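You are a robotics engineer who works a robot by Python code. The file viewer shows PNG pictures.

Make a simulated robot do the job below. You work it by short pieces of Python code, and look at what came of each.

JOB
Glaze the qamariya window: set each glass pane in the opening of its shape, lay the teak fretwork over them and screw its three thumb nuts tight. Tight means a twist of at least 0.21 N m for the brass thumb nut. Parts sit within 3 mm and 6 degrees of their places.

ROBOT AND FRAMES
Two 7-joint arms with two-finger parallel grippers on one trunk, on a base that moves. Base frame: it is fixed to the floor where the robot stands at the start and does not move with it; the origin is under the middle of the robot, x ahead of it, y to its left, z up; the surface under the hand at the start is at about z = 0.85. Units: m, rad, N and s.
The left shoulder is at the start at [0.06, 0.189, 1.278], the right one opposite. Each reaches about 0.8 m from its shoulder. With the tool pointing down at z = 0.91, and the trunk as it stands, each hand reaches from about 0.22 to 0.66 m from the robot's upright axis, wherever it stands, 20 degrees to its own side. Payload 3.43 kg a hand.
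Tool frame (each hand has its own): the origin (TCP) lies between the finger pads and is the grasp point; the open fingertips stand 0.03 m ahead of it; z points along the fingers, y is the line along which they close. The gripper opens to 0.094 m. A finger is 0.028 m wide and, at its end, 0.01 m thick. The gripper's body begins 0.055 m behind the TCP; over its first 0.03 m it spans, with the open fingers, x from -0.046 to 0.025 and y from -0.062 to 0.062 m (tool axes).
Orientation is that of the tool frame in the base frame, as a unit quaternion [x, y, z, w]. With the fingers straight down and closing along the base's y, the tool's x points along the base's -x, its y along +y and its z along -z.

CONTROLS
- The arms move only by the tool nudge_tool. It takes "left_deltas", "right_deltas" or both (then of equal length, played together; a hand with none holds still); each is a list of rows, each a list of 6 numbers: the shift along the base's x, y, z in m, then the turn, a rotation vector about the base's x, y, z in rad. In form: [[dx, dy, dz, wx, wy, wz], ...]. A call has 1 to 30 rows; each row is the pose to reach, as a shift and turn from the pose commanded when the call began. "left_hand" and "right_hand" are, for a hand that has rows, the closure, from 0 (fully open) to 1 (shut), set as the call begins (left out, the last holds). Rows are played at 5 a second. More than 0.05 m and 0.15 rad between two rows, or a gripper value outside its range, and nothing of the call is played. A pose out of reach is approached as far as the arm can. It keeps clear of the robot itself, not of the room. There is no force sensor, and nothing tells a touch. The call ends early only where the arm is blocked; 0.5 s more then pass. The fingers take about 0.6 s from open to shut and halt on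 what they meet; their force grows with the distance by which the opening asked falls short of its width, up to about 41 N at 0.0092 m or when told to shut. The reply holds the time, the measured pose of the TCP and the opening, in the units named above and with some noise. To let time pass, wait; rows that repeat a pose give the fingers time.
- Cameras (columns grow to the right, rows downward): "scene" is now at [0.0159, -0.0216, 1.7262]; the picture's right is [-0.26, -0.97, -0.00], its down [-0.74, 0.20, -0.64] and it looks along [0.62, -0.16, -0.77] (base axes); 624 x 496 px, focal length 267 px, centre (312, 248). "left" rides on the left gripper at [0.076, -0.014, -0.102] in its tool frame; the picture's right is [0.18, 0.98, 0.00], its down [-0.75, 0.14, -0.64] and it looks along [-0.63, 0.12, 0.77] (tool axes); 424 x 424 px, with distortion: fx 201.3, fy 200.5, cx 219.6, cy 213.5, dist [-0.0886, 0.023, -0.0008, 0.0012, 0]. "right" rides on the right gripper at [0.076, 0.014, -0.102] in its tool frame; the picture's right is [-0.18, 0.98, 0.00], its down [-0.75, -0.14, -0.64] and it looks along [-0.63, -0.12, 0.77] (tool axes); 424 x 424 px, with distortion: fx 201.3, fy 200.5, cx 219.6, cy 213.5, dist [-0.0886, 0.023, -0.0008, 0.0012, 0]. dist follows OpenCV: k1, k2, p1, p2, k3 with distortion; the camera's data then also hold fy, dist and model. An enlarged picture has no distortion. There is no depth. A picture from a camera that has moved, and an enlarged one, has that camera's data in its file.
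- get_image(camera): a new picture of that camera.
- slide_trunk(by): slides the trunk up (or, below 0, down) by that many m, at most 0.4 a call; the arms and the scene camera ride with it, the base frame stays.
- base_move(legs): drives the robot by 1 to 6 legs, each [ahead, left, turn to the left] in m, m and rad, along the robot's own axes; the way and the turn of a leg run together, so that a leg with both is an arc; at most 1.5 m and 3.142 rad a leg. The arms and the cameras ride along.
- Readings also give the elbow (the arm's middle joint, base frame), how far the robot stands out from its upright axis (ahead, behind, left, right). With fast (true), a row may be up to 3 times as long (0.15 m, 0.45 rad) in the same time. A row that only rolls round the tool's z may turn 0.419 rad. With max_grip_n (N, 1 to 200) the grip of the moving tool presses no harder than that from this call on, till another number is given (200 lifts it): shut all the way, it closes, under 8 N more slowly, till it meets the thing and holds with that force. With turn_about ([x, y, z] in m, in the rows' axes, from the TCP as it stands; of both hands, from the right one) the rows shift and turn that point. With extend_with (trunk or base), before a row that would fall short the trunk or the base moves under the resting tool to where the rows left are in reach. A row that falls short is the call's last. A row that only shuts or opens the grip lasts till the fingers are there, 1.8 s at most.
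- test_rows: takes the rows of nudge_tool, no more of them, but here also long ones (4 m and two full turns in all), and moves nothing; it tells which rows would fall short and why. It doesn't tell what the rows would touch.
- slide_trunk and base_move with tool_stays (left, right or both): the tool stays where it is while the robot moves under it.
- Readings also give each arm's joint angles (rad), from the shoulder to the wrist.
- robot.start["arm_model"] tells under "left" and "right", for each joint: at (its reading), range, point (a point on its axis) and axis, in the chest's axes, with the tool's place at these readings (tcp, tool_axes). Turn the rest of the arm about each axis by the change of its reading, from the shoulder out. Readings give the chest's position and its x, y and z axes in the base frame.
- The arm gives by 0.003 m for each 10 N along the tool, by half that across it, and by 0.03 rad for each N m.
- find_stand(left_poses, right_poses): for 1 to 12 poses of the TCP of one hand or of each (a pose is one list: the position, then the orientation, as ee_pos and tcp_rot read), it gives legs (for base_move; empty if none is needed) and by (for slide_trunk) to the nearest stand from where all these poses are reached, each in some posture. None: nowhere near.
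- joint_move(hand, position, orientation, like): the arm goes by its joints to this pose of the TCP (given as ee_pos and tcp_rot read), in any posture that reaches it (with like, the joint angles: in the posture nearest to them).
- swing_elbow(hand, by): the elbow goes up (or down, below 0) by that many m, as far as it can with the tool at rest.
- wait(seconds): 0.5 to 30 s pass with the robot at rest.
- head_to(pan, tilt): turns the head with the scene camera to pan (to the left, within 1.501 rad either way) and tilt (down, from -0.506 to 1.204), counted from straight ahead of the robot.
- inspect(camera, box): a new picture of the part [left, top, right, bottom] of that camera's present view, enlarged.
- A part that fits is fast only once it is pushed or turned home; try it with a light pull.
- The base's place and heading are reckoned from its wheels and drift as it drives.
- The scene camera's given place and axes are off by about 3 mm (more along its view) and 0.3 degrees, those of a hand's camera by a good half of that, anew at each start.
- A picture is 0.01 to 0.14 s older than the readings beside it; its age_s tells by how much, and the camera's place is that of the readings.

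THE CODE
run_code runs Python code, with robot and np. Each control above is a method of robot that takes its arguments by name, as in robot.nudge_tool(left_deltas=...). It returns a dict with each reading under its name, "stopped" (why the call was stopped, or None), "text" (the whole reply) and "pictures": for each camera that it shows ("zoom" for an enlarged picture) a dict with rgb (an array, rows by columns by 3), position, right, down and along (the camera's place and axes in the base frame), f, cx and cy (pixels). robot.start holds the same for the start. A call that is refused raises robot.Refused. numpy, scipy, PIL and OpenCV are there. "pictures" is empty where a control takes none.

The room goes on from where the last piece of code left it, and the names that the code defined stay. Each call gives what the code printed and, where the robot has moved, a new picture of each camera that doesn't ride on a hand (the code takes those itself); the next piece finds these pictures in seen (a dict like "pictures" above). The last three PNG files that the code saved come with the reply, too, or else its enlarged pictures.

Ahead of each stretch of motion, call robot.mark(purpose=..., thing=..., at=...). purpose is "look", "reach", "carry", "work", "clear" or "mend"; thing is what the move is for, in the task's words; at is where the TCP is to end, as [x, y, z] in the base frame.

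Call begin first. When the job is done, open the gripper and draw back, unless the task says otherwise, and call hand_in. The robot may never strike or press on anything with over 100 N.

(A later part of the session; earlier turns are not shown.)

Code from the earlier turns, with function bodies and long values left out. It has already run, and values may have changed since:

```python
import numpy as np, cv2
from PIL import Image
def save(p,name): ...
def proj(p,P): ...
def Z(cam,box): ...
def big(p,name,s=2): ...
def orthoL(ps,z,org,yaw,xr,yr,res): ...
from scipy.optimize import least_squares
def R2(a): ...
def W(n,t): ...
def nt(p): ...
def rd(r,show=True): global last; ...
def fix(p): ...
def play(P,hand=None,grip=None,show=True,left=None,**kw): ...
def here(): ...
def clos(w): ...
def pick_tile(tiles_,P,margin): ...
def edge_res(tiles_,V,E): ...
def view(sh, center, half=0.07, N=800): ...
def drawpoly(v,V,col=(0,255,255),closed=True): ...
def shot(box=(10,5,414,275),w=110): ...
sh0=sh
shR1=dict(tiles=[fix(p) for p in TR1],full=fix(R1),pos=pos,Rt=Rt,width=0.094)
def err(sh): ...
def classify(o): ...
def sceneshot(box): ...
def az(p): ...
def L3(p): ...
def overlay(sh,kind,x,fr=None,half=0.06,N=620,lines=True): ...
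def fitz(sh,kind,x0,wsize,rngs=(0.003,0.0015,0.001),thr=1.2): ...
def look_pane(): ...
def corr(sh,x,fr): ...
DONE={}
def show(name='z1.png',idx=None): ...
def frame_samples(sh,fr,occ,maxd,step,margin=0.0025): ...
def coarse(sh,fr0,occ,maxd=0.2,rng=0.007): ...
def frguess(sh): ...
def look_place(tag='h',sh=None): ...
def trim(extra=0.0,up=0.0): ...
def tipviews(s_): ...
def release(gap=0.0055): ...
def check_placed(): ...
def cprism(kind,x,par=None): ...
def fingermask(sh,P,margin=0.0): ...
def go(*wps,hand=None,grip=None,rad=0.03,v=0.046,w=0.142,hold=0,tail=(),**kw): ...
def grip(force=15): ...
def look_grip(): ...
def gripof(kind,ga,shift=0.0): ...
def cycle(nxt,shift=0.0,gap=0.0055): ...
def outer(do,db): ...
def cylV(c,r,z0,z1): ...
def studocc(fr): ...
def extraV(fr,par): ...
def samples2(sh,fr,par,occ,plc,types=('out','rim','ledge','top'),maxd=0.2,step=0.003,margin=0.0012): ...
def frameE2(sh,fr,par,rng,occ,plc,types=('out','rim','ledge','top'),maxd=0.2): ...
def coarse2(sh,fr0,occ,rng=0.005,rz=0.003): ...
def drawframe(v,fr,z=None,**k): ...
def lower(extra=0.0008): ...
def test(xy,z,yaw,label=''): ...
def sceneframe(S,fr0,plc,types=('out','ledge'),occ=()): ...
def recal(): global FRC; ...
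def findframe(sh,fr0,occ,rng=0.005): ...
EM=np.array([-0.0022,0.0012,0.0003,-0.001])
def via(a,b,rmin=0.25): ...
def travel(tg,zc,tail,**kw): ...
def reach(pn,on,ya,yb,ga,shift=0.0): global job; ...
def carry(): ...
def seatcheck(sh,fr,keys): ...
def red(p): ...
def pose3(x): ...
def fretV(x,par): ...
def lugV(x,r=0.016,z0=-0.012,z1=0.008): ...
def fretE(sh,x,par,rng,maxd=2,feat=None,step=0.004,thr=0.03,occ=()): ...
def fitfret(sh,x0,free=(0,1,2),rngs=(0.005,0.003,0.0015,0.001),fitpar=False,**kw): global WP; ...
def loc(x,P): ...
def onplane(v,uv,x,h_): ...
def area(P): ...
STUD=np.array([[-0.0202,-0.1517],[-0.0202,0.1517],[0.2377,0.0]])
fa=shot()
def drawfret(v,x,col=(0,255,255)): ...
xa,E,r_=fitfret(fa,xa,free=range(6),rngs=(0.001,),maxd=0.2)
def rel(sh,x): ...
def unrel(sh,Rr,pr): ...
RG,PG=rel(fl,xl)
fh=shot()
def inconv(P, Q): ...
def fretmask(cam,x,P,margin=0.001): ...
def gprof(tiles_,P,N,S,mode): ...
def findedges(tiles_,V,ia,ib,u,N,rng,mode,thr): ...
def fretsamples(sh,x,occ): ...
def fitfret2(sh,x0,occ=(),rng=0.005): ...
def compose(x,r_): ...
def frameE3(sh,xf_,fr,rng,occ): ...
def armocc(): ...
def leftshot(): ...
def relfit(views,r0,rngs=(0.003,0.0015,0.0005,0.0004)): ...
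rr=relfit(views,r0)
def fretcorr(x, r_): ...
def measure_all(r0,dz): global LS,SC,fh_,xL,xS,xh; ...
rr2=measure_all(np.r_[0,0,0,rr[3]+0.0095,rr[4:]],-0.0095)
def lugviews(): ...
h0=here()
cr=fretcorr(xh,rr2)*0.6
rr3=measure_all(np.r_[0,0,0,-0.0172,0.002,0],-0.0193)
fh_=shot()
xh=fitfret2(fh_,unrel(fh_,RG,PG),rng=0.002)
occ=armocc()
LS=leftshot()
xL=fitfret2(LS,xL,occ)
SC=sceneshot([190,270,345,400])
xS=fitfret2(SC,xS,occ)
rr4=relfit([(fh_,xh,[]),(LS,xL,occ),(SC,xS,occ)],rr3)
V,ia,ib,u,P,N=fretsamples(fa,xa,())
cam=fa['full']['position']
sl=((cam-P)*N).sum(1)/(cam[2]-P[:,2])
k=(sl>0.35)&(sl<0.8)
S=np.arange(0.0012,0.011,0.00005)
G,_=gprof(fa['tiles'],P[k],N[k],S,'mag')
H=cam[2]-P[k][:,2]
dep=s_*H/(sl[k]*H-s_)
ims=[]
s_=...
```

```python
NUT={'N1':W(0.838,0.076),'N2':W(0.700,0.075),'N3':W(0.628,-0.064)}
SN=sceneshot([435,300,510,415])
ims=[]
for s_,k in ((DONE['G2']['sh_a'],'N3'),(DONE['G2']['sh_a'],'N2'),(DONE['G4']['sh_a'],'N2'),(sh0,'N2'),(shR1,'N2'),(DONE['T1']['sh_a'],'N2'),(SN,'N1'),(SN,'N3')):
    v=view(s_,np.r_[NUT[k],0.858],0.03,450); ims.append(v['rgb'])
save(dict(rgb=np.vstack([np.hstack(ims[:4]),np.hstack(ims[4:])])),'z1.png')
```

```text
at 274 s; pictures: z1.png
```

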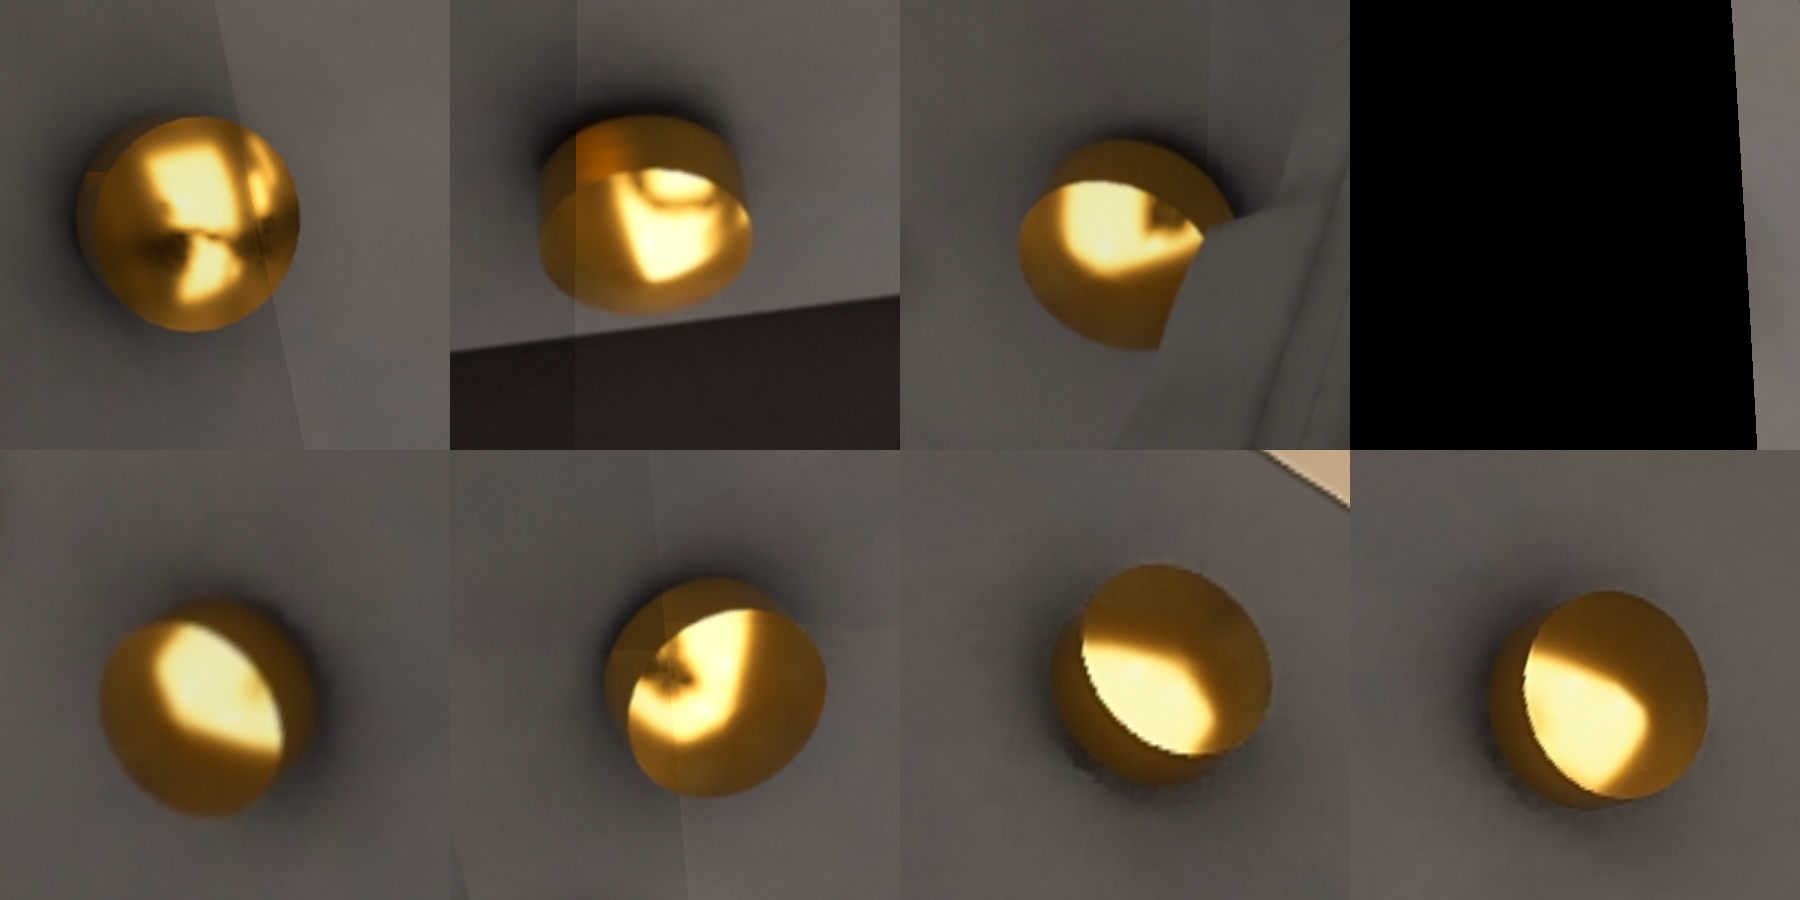

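```python
NA=120; AN=np.linspace(0,2*np.pi,NA,endpoint=False); CIR=np.c_[np.cos(AN),np.sin(AN),np.zeros(NA)]
def nutV(c,R_,h_): return np.r_[CIR*R_+c,CIR*R_+c-[0,0,h_]]
def nutE(sh,c,R_,h_,rng,thr=0.03):
    V=nutV(c,R_,h_); cam=sh['tiles'][0]['position']; d=cam-c; sl=(CIR@d-R_)/d[2]; i=np.arange(NA)
    top=i[(sl>0.15)|((sl<0.02)&(sl>-0.75))]; bot=i[sl>0.12]
    ia=np.r_[top,bot+NA]; ib=np.r_[(top+1)%NA,(bot+1)%NA+NA]; P=(V[ia]+V[ib])/2; N=CIR[ia%NA]
    m=pick_tile(sh['tiles'],P,8)>=0
    if 'pos' in sh: m&=~fingermask(sh,P,0.0005)
    return findedges(sh['tiles'],V,ia[m],ib[m],np.full(m.sum(),0.5),N[m],rng,'mag',thr)
def brassblob(sh,center,z,half=0.05):
    res=0.0004; o=orthoL([sh['full']]+sh['tiles'],z,center,0.0,(-half,half),(-half,half),res); hsv=cv2.cvtColor(cv2.GaussianBlur(o,(0,0),1),cv2.COLOR_RGB2HSV_FULL).astype(float); H=hsv[...,0]*360/256
    m=((H>22)&(H<65)&((hsv[...,1]>120)|((hsv[...,2]>220)&(hsv[...,1]>50)))).astype(np.float32); K=int(0.0145/res); t=np.zeros((2*K+1,2*K+1),np.float32); cv2.circle(t,(K,K),K,1,-1)
    sc=cv2.GaussianBlur(cv2.filter2D(m,-1,t/t.sum(),borderType=cv2.BORDER_CONSTANT),(0,0),4); i=np.unravel_index(np.argmax(sc),sc.shape); return np.array([center[0]+half-i[0]*res,center[1]+half-i[1]*res]),sc[i]
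def fitnut(sh,c0,R_,h_,free=(0,1),rngs=(0.003,0.0015,0.0008),quiet=False):
    y=np.r_[c0,R_,h_]; free=list(free)
    for rg in rngs:
        E=nutE(sh,y[:3],y[3],y[4],rg)
        def f(q):
            z=y.copy(); z[free]=q; return edge_res(sh['tiles'],nutV(z[:3],z[3],z[4]),E)
        s=least_squares(f,y[free],loss='cauchy',f_scale=max(0.15,rg*200),x_scale=1e-3); y[free]=s.x
    if not quiet: print('nut',np.round(nt(y)*1000,1),'z %.4f R %.2f h %.2f'%(y[2],y[3]*1000,y[4]*1000),len(s.fun),'/',E['tot'],'med %.2f inl %.2f'%(np.median(abs(s.fun)),np.mean(abs(s.fun)<0.3)))
    return y,s.fun
ims=[]
for s_,k in ((DONE['G2']['sh_a'],'N3'),(DONE['G2']['sh_g'],'N3'),(DONE['G2']['sh_a'],'N2'),(DONE['G2']['sh_g'],'N2'),(DONE['T1']['sh_a'],'N2'),(DONE['T1']['sh_g'],'N2'),(DONE['B1']['sh_a'],'N3'),(DONE['K1']['sh_a'],'N2')):
    try:
        c_,sc=brassblob(s_,NUT[k],0.855); print(k,round(sc,2),np.round(nt(s_['full']['position'])*1000),round(s_['full']['position'][2],4))
        for z_ in (0.858,0.863): y,_=fitnut(s_,np.r_[c_+(c_-s_['full']['position'][:2])*0.0,z_],0.014,0.0105,free=(0,1,3,4),rngs=(0.004,0.002,0.001,0.0007))
        v=view(s_,y[:3],0.025,450); V=nutV(y[:3],y[3],y[4]); drawpoly(v,V[:NA]); drawpoly(v,V[NA:],(255,0,255)); ims.append(v['rgb'])
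    except Exception as e: print(k,e); ims.append(np.zeros((450,450,3),np.uint8))
save(dict(rgb=np.vstack([np.hstack(ims[:4]),np.hstack(ims[4:])])),'z1.png')
```

```text
N3 0.95 [ 677. -104.] 1.0289
nut [631.6 -65.1] z 0.8580 R 14.26 h 0.02 139 / 139 med 0.05 inl 1.00
nut [632.9 -66.2] z 0.8630 R 13.84 h 0.01 139 / 139 med 0.05 inl 1.00
N3 0.96 [ 680. -102.] 0.9876
nut [632.3 -64.5] z 0.8580 R 14.45 h 10.47 148 / 148 med 0.04 inl 1.00
nut [634.1 -66. ] z 0.8630 R 13.90 h 10.07 148 / 148 med 0.04 inl 1.00
N2 0.87 [ 677. -104.] 1.0289
N2 arrays used as indices must be of integer (or boolean) type
N2 0.0 [ 680. -102.] 0.9876
N2 arrays used as indices must be of integer (or boolean) type
N2 0.95 [591. 127.] 1.0318
nut [709.8  73.9] z 0.8580 R 14.51 h 10.19 145 / 146 med 0.05 inl 0.99
nut [706.4  75.4] z 0.8630 R 14.09 h 0.05 144 / 146 med 0.05 inl 0.99
N2 0.96 [591. 125.] 0.9885
nut [708.9  75. ] z 0.8580 R 14.50 h 10.39 132 / 132 med 0.04 inl 0.98
nut [704.4  76.9] z 0.8630 R 13.95 h 0.02 131 / 132 med 0.05 inl 0.96
N3 0.96 [ 572. -133.] 1.0305
nut [633.7 -63. ] z 0.8580 R 14.33 h 0.06 155 / 155 med 0.05 inl 1.00
nut [631.9 -65.1] z 0.8630 R 13.92 h 0.06 155 / 155 med 0.05 inl 1.00
N2 0.96 [801.  74.] 1.0302
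nut [701.4  72.4] z 0.8580 R 14.32 h 10.31 158 / 158 med 0.05 inl 1.00
nut [704.3  72.5] z 0.8630 R 13.91 h 10.02 158 / 158 med 0.05 inl 1.00
at 274 s; pictures: z1.png
```

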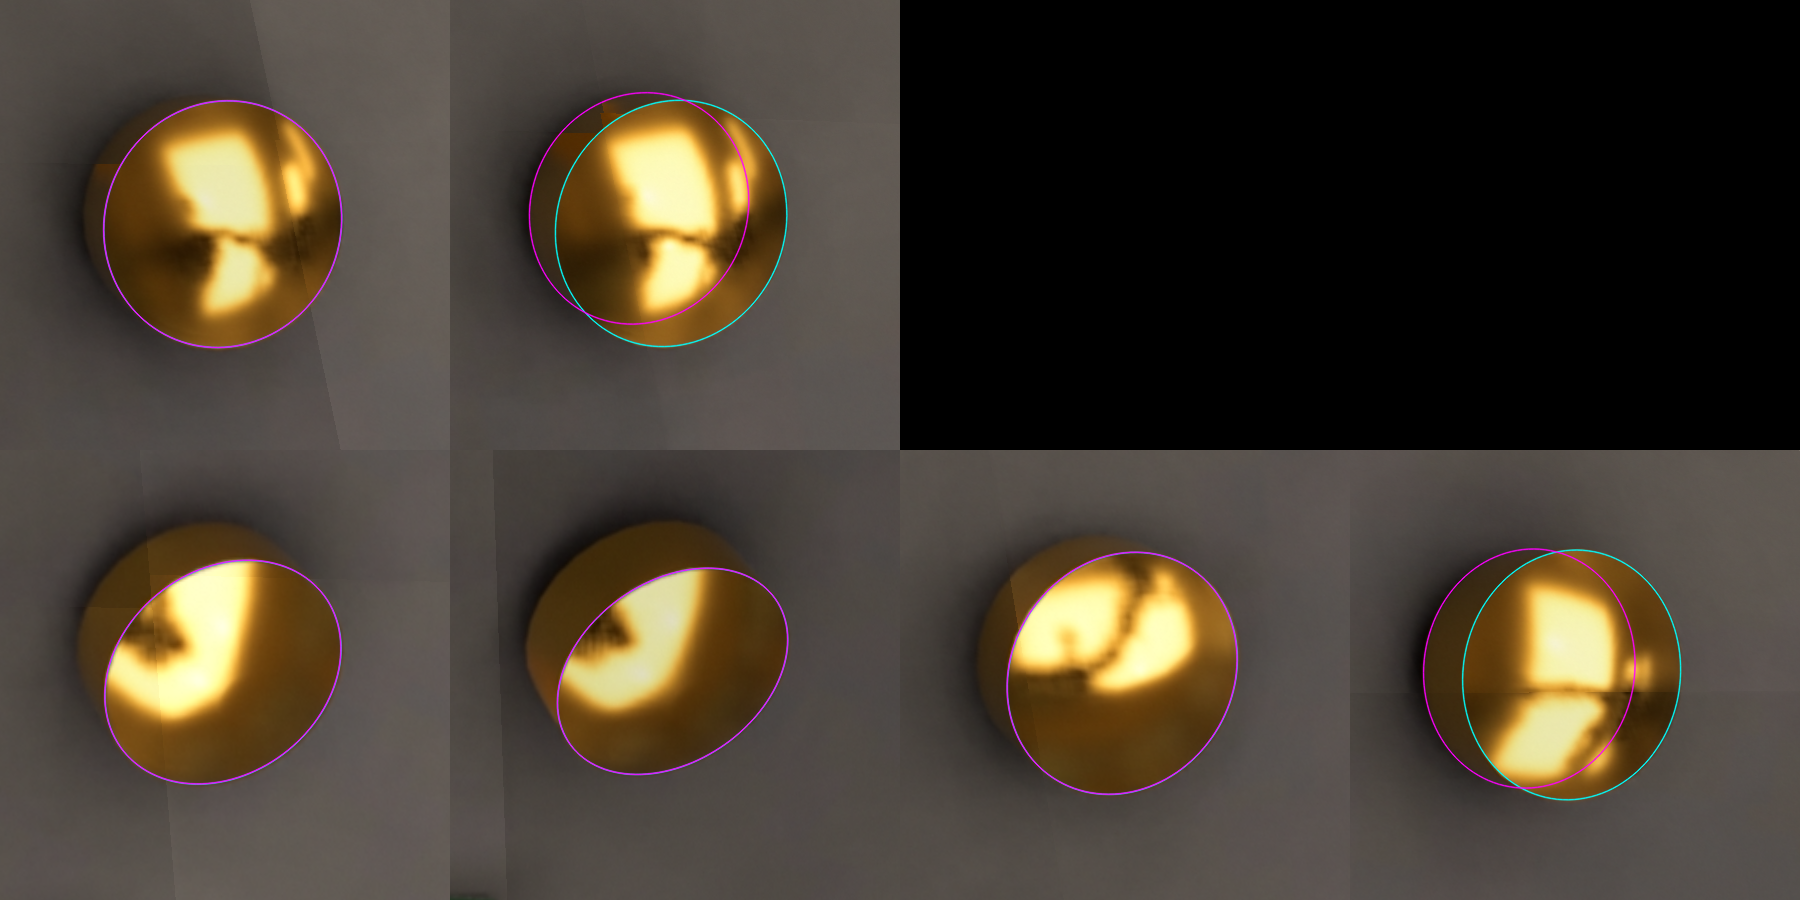

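```python
p=robot.get_image(camera='scene')['pictures']['scene']; big(p,'s.png',2)
z=Z('scene',[425,300,525,420]); save(z,'z.png'); print(z['rgb'].shape)
p=robot.get_image(camera='right')['pictures']['right']; big(p,'r.png',2)
```

```text
(496, 624, 3)
at 274 s; pictures: s.png, z.png, r.png
```

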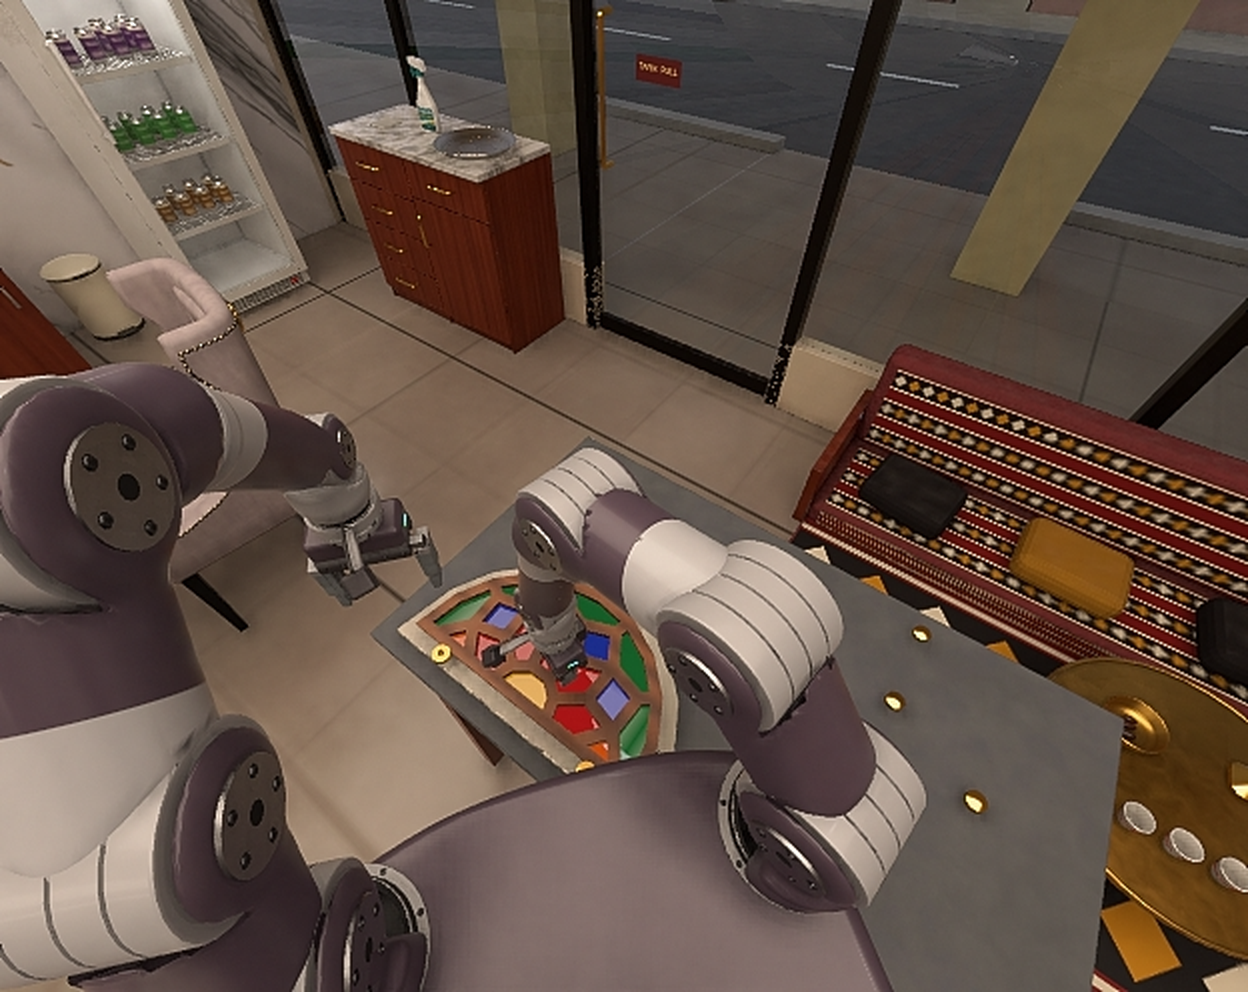

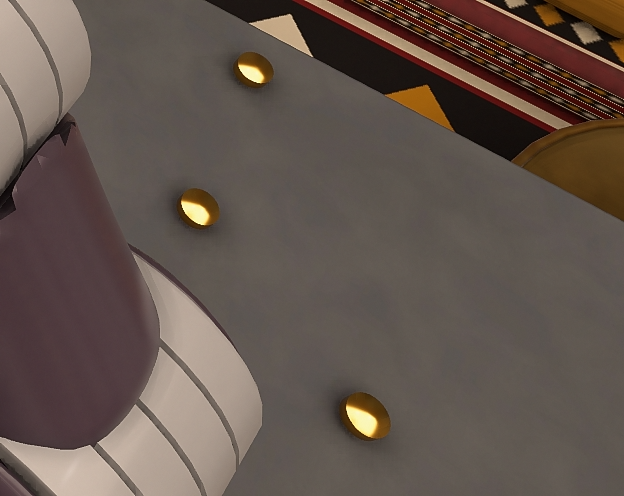

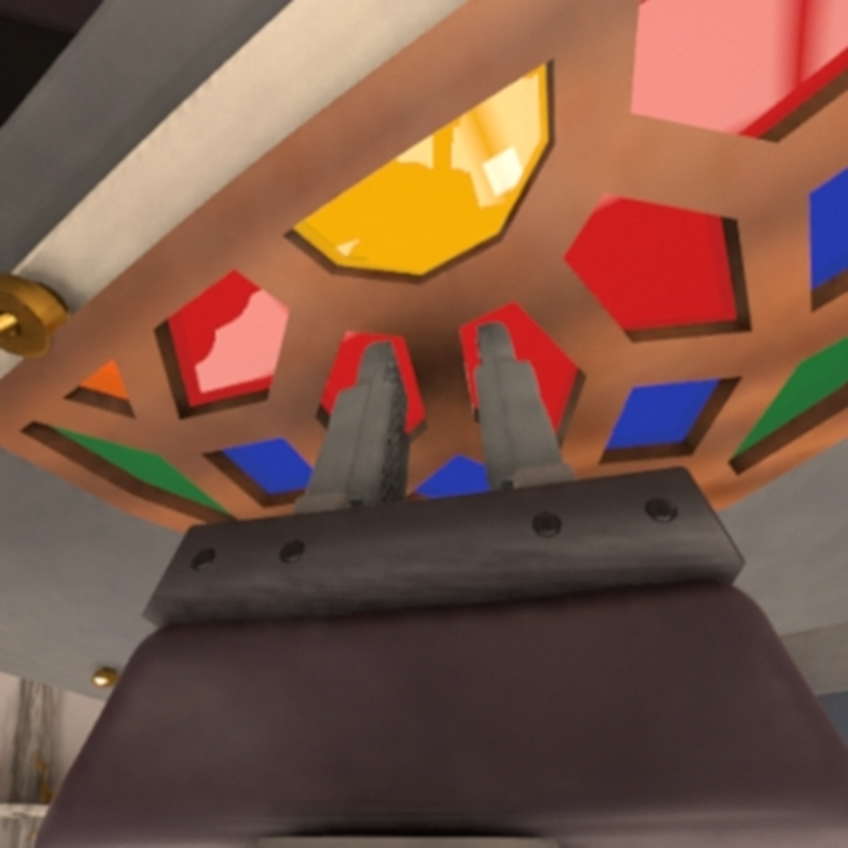

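```python
z=fix(Z('right',[36,324,68,356])); big(z,'z.png',2); print(z['f'],z['position'],z['along'])
for k,v in NUT.items(): print(k,proj(z,np.r_[v,0.857]))
z2=fix(Z('right',[0,130,56,186])); big(z2,'z2.png',2)
```

```text
2219.8 [0.65939243 0.06382388 1.00809021] [ 0.10572063 -0.63448355 -0.7656721 ]
N1 (array([1394.13333443,  356.75585232]), np.float64(0.5383446383270974))
N2 (array([938.56526061, 189.50116029]), np.float64(0.4604290142450585))
N3 (array([190.3326979 , 187.57886601]), np.float64(0.46188779241775885))
at 274 s; pictures: z.png, z2.png
```

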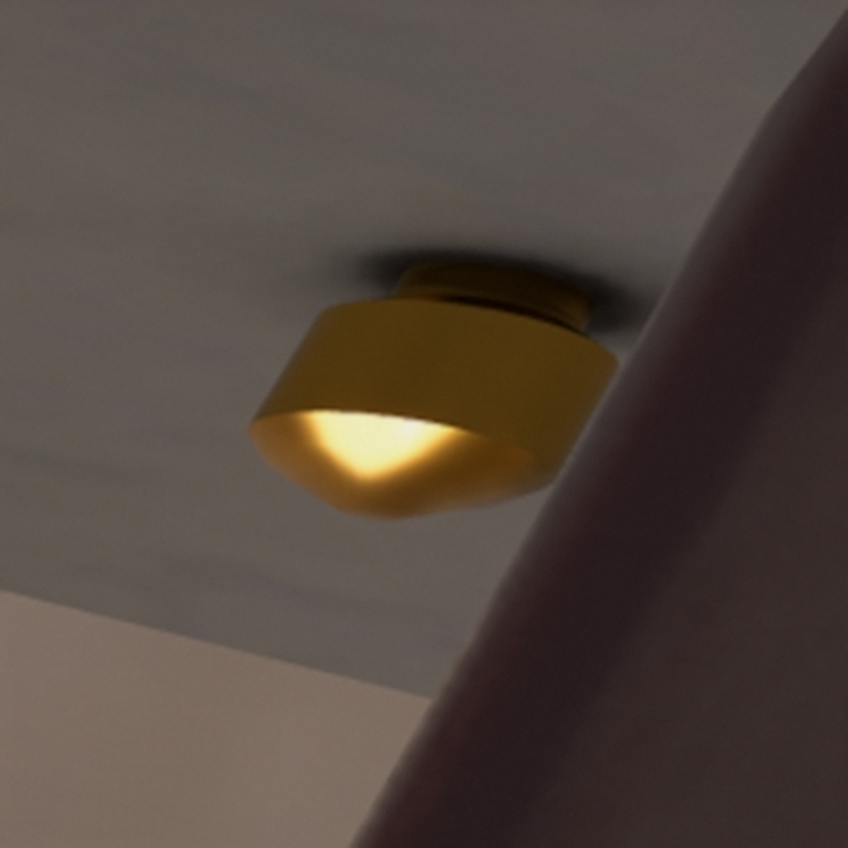

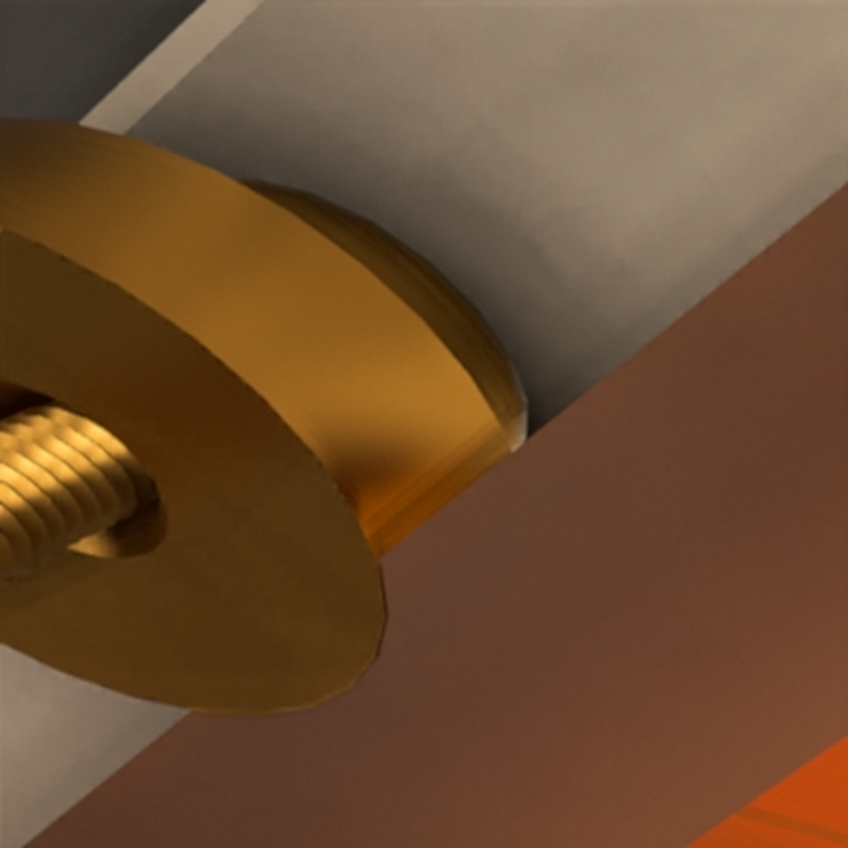

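```python
h0=here()
robot.mark(purpose='clear',thing='teak fretwork',at=[float(h0[0]),float(h0[1]),0.94])
go(h0+[0,0,0.032,0],show=False)
n0=NUT['N2']
robot.mark(purpose='reach',thing='brass thumb nut',at=[float(n0[0]),float(n0[1]),0.884])
tg=np.r_[n0-EM[:2],0.918,0.95]
travel(tg,0.965,(0.008,0.002),hand=clos(0.046),hold=1)
print(last['right_joint angles'])
sh=shot(); print(err(sh))
b,sc=brassblob(sh,n0,0.86); print(b,sc,nt(b))
y,_=fitnut(sh,np.r_[b,0.862],0.014,0.010,free=(0,1,2))
v=view(sh,y[:3],0.04,800); save(v,'v.png')
```

```text
t 279.8 pos [ 0.4912 -0.5099  0.917 ] yaw(tab) 106.74 z-axis [ 0.0009 -0.0018] w 0.0454 j [1.182, 0.658, 0.799, 1.485, 0.009, 0.195, -2.157] stopped None
[1.182, 0.658, 0.799, 1.485, 0.009, 0.195, -2.157]
[ 4.49908798e-05 -3.39757749e-04 -1.08380475e-03 -8.50124282e-04]
[ 0.48757652 -0.51341653] 0.941908 [0.70436029 0.07213856]
nut [704.5  72.8] z 0.8616 R 14.00 h 10.00 152 / 152 med 0.05 inl 1.00
at 280 s; pictures: scene, v.png
```

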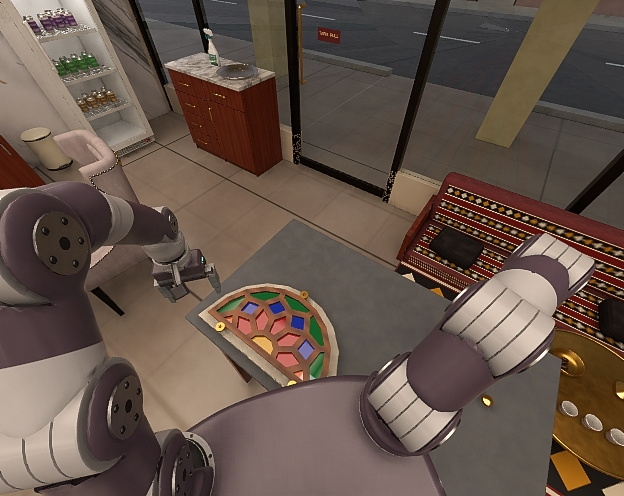

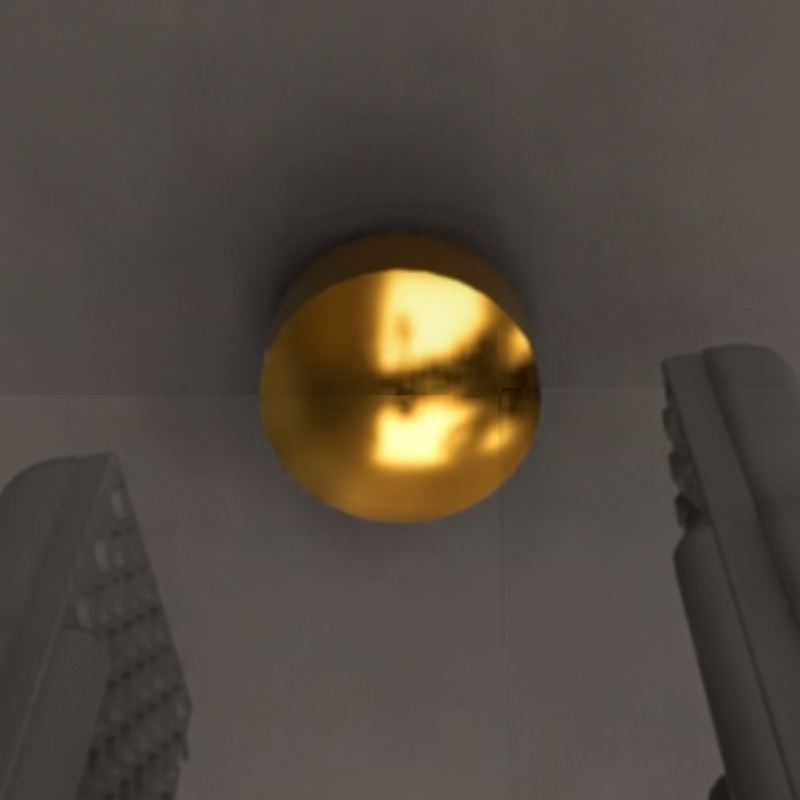

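```python
yN=y.copy(); e=err(sh)
d=yN[:2]-sh['pos'][:2]; print(d*1000)
tg=np.r_[here()[:2]+0.92*d,0.8845,here()[3]]
go(tg,tail=(0.006,0.0015),hold=1)
sh=shot(); print(err(sh))
y,_=fitnut(sh,yN[:3],0.014,0.010,free=(0,1,2))
print('in tool',(y[:3]-sh['pos'])@sh['Rt']*1000)
v=view(sh,y[:3],0.04,800); save(v,'v.png')
```

```text
[-1.22037347 -3.35834103]
t 281.2 pos [ 0.4887 -0.5127  0.8837] yaw(tab) 106.74 z-axis [ 0.0009 -0.0018] w 0.0454 j [1.19, 0.77, 0.805, 1.403, 0.01, 0.159, -2.168] stopped None
[-0.00122958  0.00064343 -0.00159333 -0.00025771]
nut [704.3  72.9] z 0.8618 R 14.00 h 10.00 147 / 147 med 0.05 inl 1.00
in tool [ 0.16675799 -1.42690757 21.11929583]
at 281 s; pictures: scene, v.png
```

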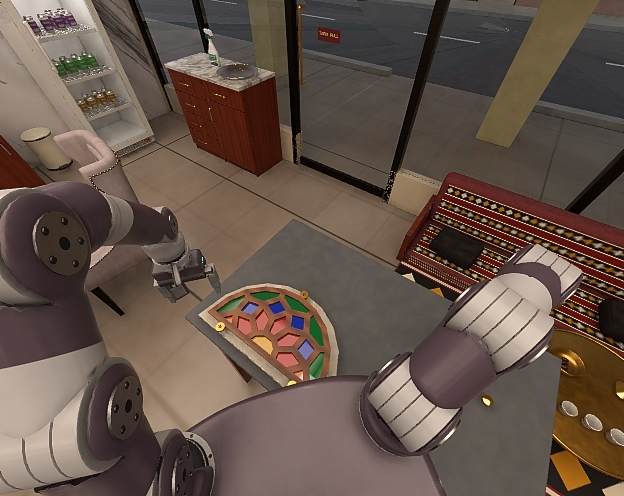

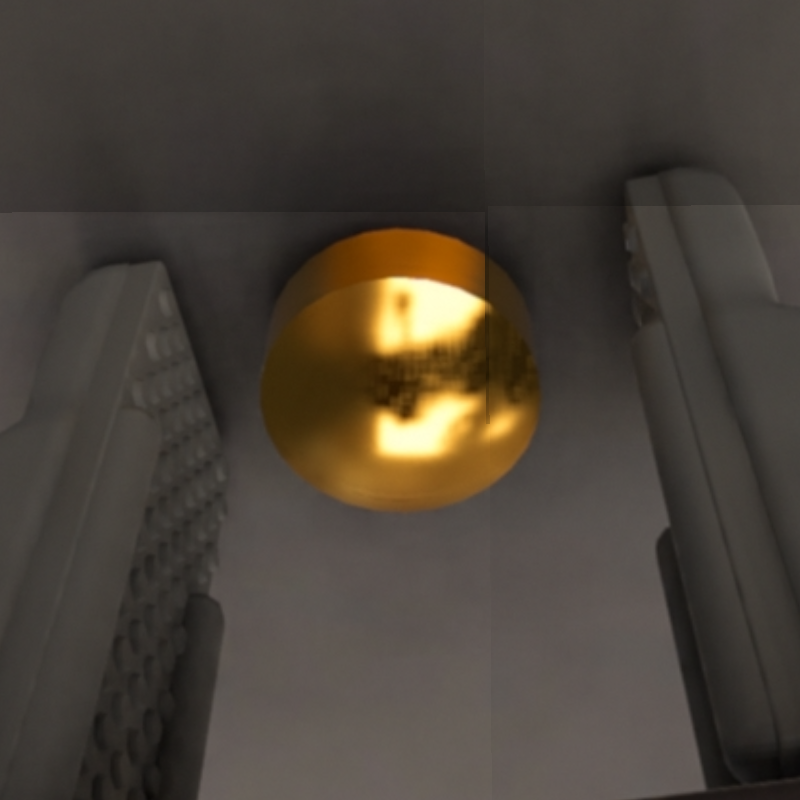

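```python
def studs(xf):
    Rm,o=pose3(compose(xf,rr4)); return o+np.c_[STUD,np.full(3,0.0335)]@Rm.T
SP=studs(xh); print(SP, rr4)
play(here()[None],hand=1.0,grip=18)
sh=shot(); y,_=fitnut(sh,y[:3],0.014,0.010,free=(0,1,2)); nin=(y[:3]-sh['pos'])@sh['Rt']; print('in tool',nin*1000, err(sh))
s2=SP[2]; yaw2=az(s2)+2.88
h0=here()
r=robot.test_rows(right_deltas=[[0,0,0.08,0,0,0],[float(s2[0]-h0[0]),float(s2[1]-h0[1]),0.08,0,0,float(yaw2-h0[3])],[float(s2[0]-h0[0]),float(s2[1]-h0[1]),0.04,0,0,float(yaw2-h0[3])],[float(s2[0]-h0[0]),float(s2[1]-h0[1]),0.035,0,0,float(yaw2-h0[3]-2.9)],[float(s2[0]-h0[0]),float(s2[1]-h0[1]),0.035,0,0,float(yaw2-h0[3]-5.74)]]); print(r['text'][:600])
v=view(sh,y[:3],0.04,800); save(v,'v.png')
```

```text
[[ 0.5131648  -0.01968401  0.89543404]
 [ 0.75104831  0.16862826  0.89665049]
 [ 0.79217922 -0.12773852  0.89612229]] [ 0.0004269  -0.00039988 -0.00246785 -0.01952425  0.00207029 -0.00217074]
t 282.6 pos [ 0.4889 -0.513   0.8837] yaw(tab) 106.94 z-axis [-0.0018  0.0036] w 0.0266 j [1.19, 0.775, 0.799, 1.398, -0.002, 0.171, -2.155] stopped None
nut [703.8  71.8] z 0.8612 R 14.00 h 10.00 103 / 103 med 0.04 inl 0.99
in tool [ 0.91158636  0.13448936 20.89780357] [-5.95407340e-04 -7.55513074e-05 -2.39649166e-03 -8.34348176e-05]
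every row is in reach
at 283 s; pictures: scene, v.png
```

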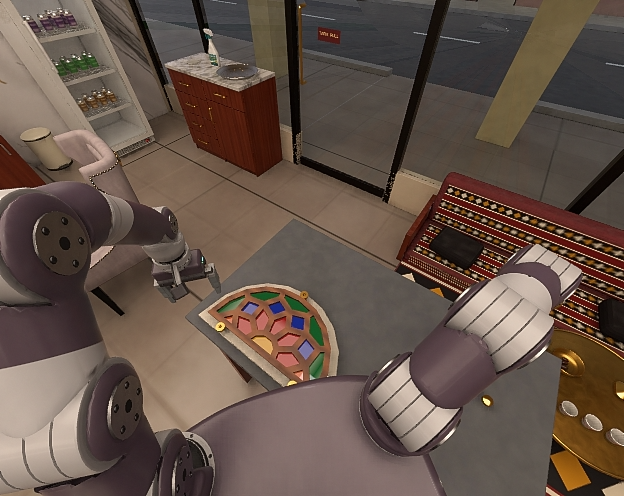

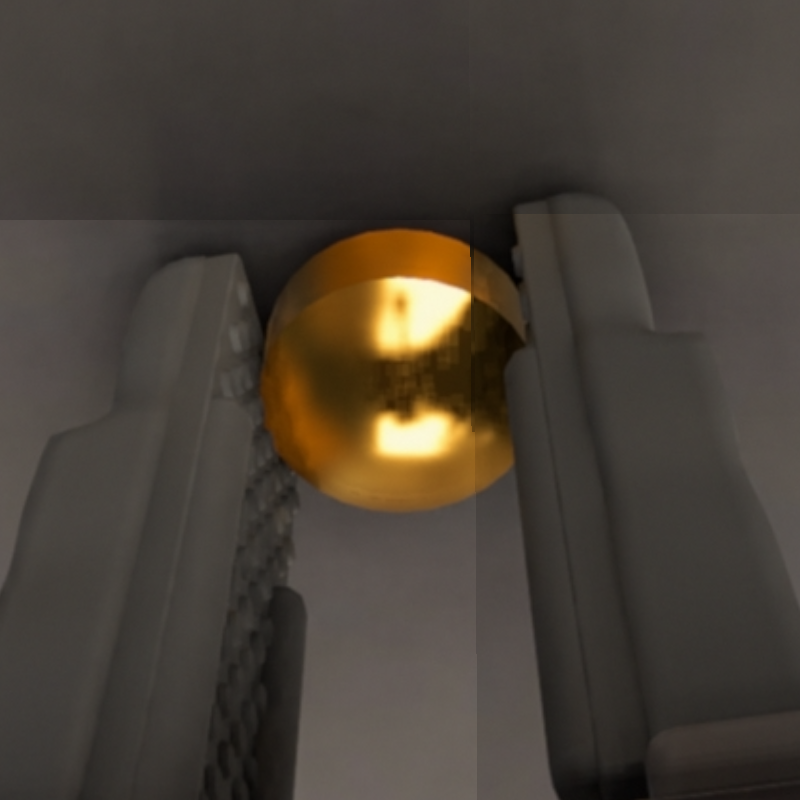

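```python
def toolx(yaw): return -np.array([np.cos(yaw),np.sin(yaw)])
def tooly(yaw): return np.array([-np.sin(yaw),np.cos(yaw)])
print(sh['Rt'][:2,0],toolx(sh['yaw']),sh['Rt'][:2,1],tooly(sh['yaw']))
xy=s2[:2]-nin[0]*toolx(yaw2)-nin[1]*tooly(yaw2)-np.array([-0.001,0.0003])
robot.mark(purpose='carry',thing='brass thumb nut',at=[float(s2[0]),float(s2[1]),0.93])
travel(np.r_[xy,0.942,yaw2],0.97,(0.008,0.002),hold=1)
sh=shot(); print(err(sh))
y,_=fitnut(sh,sh['pos']+sh['Rt']@nin,0.014,0.010,free=(0,1,2)); nin=(y[:3]-sh['pos'])@sh['Rt']; print('in tool',nin*1000)
big(sh['full'],'r.png',2)
v=view(sh,s2-[0,0,0.005],0.05,800); save(v,'v.png')
```

```text
[-0.58174926 -0.8133646 ] [-0.58175095 -0.81336697] [-0.81336128  0.58172957] [-0.81336697  0.58175095]
t 287.9 pos [ 0.792  -0.1276  0.9397] yaw(tab) 224.87 z-axis [ 0.0019 -0.0021] w 0.0265 j [-0.154, 0.81, 0.604, 1.26, -0.003, 0.464, -2.873] stopped None
[-0.00048235 -0.00077686 -0.00154324 -0.0037975 ]
nut [585.9 548.4] z 0.9186 R 14.00 h 10.00 102 / 103 med 0.05 inl 0.94
in tool [ 0.31724392 -0.05838643 21.81317139]
at 288 s; pictures: scene, r.png, v.png
```

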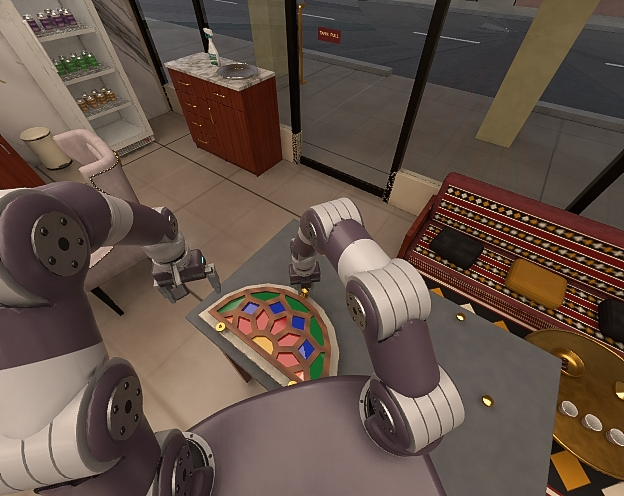

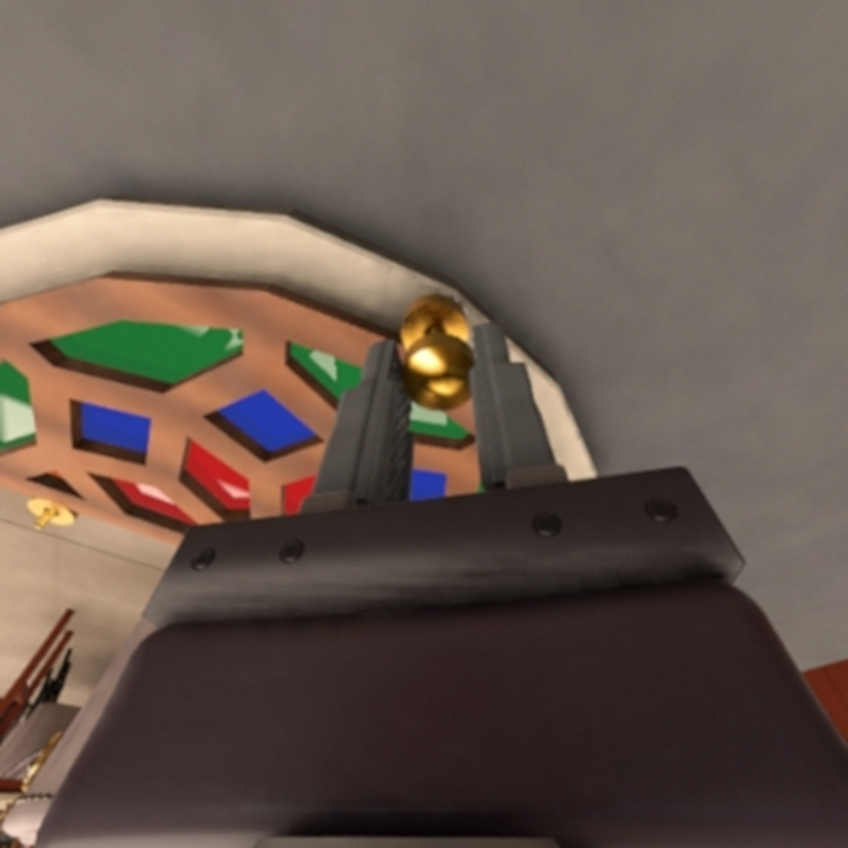

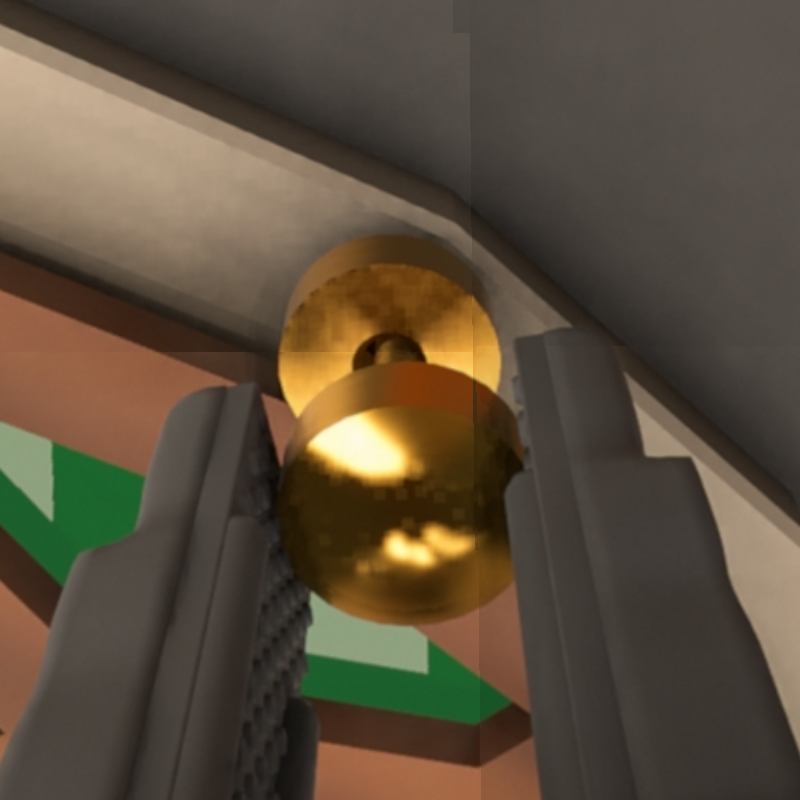

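```python
def nutocc(sh,nin):
    c=sh['pos']+sh['Rt']@nin; return [np.vstack([cylV(c,0.0145,c[2]-0.015,c[2]),c+[0,0,0.007]])]
xf=fitfret2(sh,xh,nutocc(sh,nin),0.005)
S=studs(xf); print(S[2], S[2]-s2)
def lugc(xf,i):
    Rm,o=pose3(xf); return o+Rm@np.r_[STUD[i],0]
print('lug',lugc(xf,2))
# nut at known depth
def nutin(sh,nin0,zt):
    c=sh['pos']+sh['Rt']@np.r_[nin0[:2],zt]; y,_=fitnut(sh,c,0.014,0.010,free=(0,1)); return (y[:3]-sh['pos'])@sh['Rt']
nin=nutin(sh,nin,0.0211); print(nin*1000)
hub=sh['pos']+sh['Rt']@(nin+[0,0,0.015]); print('stud-hub',(S[2]-hub)*1000,' in tool',(S[2]-hub)@sh['Rt']*1000)
v=view(sh,S[2]-[0,0,0.01],0.025,900); im=v['rgb'].copy()
def dc(im,v,c,r,col):
    uv,_=proj(v,CIR*r+c)
    for q in uv[::2]: cv2.circle(im,(int(round(q[0])),int(round(q[1]))),1,col,-1)
dc(im,v,lugc(xf,2),0.015,(0,255,0)); dc(im,v,lugc(xf,2),0.005,(0,255,0))
for dz in (0.014,0.019): dc(im,v,S[2]-[0,0,dz],0.003,(0,255,255))
dc(im,v,sh['pos']+sh['Rt']@nin,0.014,(255,0,255)); dc(im,v,sh['pos']+sh['Rt']@(nin+[0,0,0.01]),0.014,(255,0,255))
Image.fromarray(im).save('v.png')
ls=Z('left',[0,0,424,424]); L=robot.get_image(camera='left')['pictures']['left']; uv,_=proj(L,S[2]); print(uv)
zl=Z('left',[uv[0]-18,uv[1]-18,uv[0]+18,uv[1]+18]); big(zl,'zl.png',2)
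P=robot.get_image(camera='scene')['pictures']['scene']; uv,_=proj(P,S[2]); zs=Z('scene',[uv[0]-22,uv[1]-20,uv[0]+22,uv[1]+15]); big(zs,'zs.png',1.5)
```

```text
fret [345.9 546.6] ang 0.76 z 0.8801 [ 0.0007 -0.    ] 207 / 218 med 0.06 inl 1.00
[ 0.79123305 -0.1268793   0.89442069] [-0.00094618  0.00085922 -0.0017016 ]
lug [ 0.79184135 -0.12593604  0.87993099]
nut [586.2 548.6] z 0.9194 R 14.00 h 10.00 102 / 103 med 0.08 inl 0.94
[ 0.72018484  0.02356647 21.0996991 ]
stud-hub [-1.2611283   1.80026092 -9.93583902]  in tool [-1.47841898 -1.61962347  9.93697027]
[ 61.16061651 122.36302038]
at 288 s; pictures: v.png, zl.png, zs.png
```

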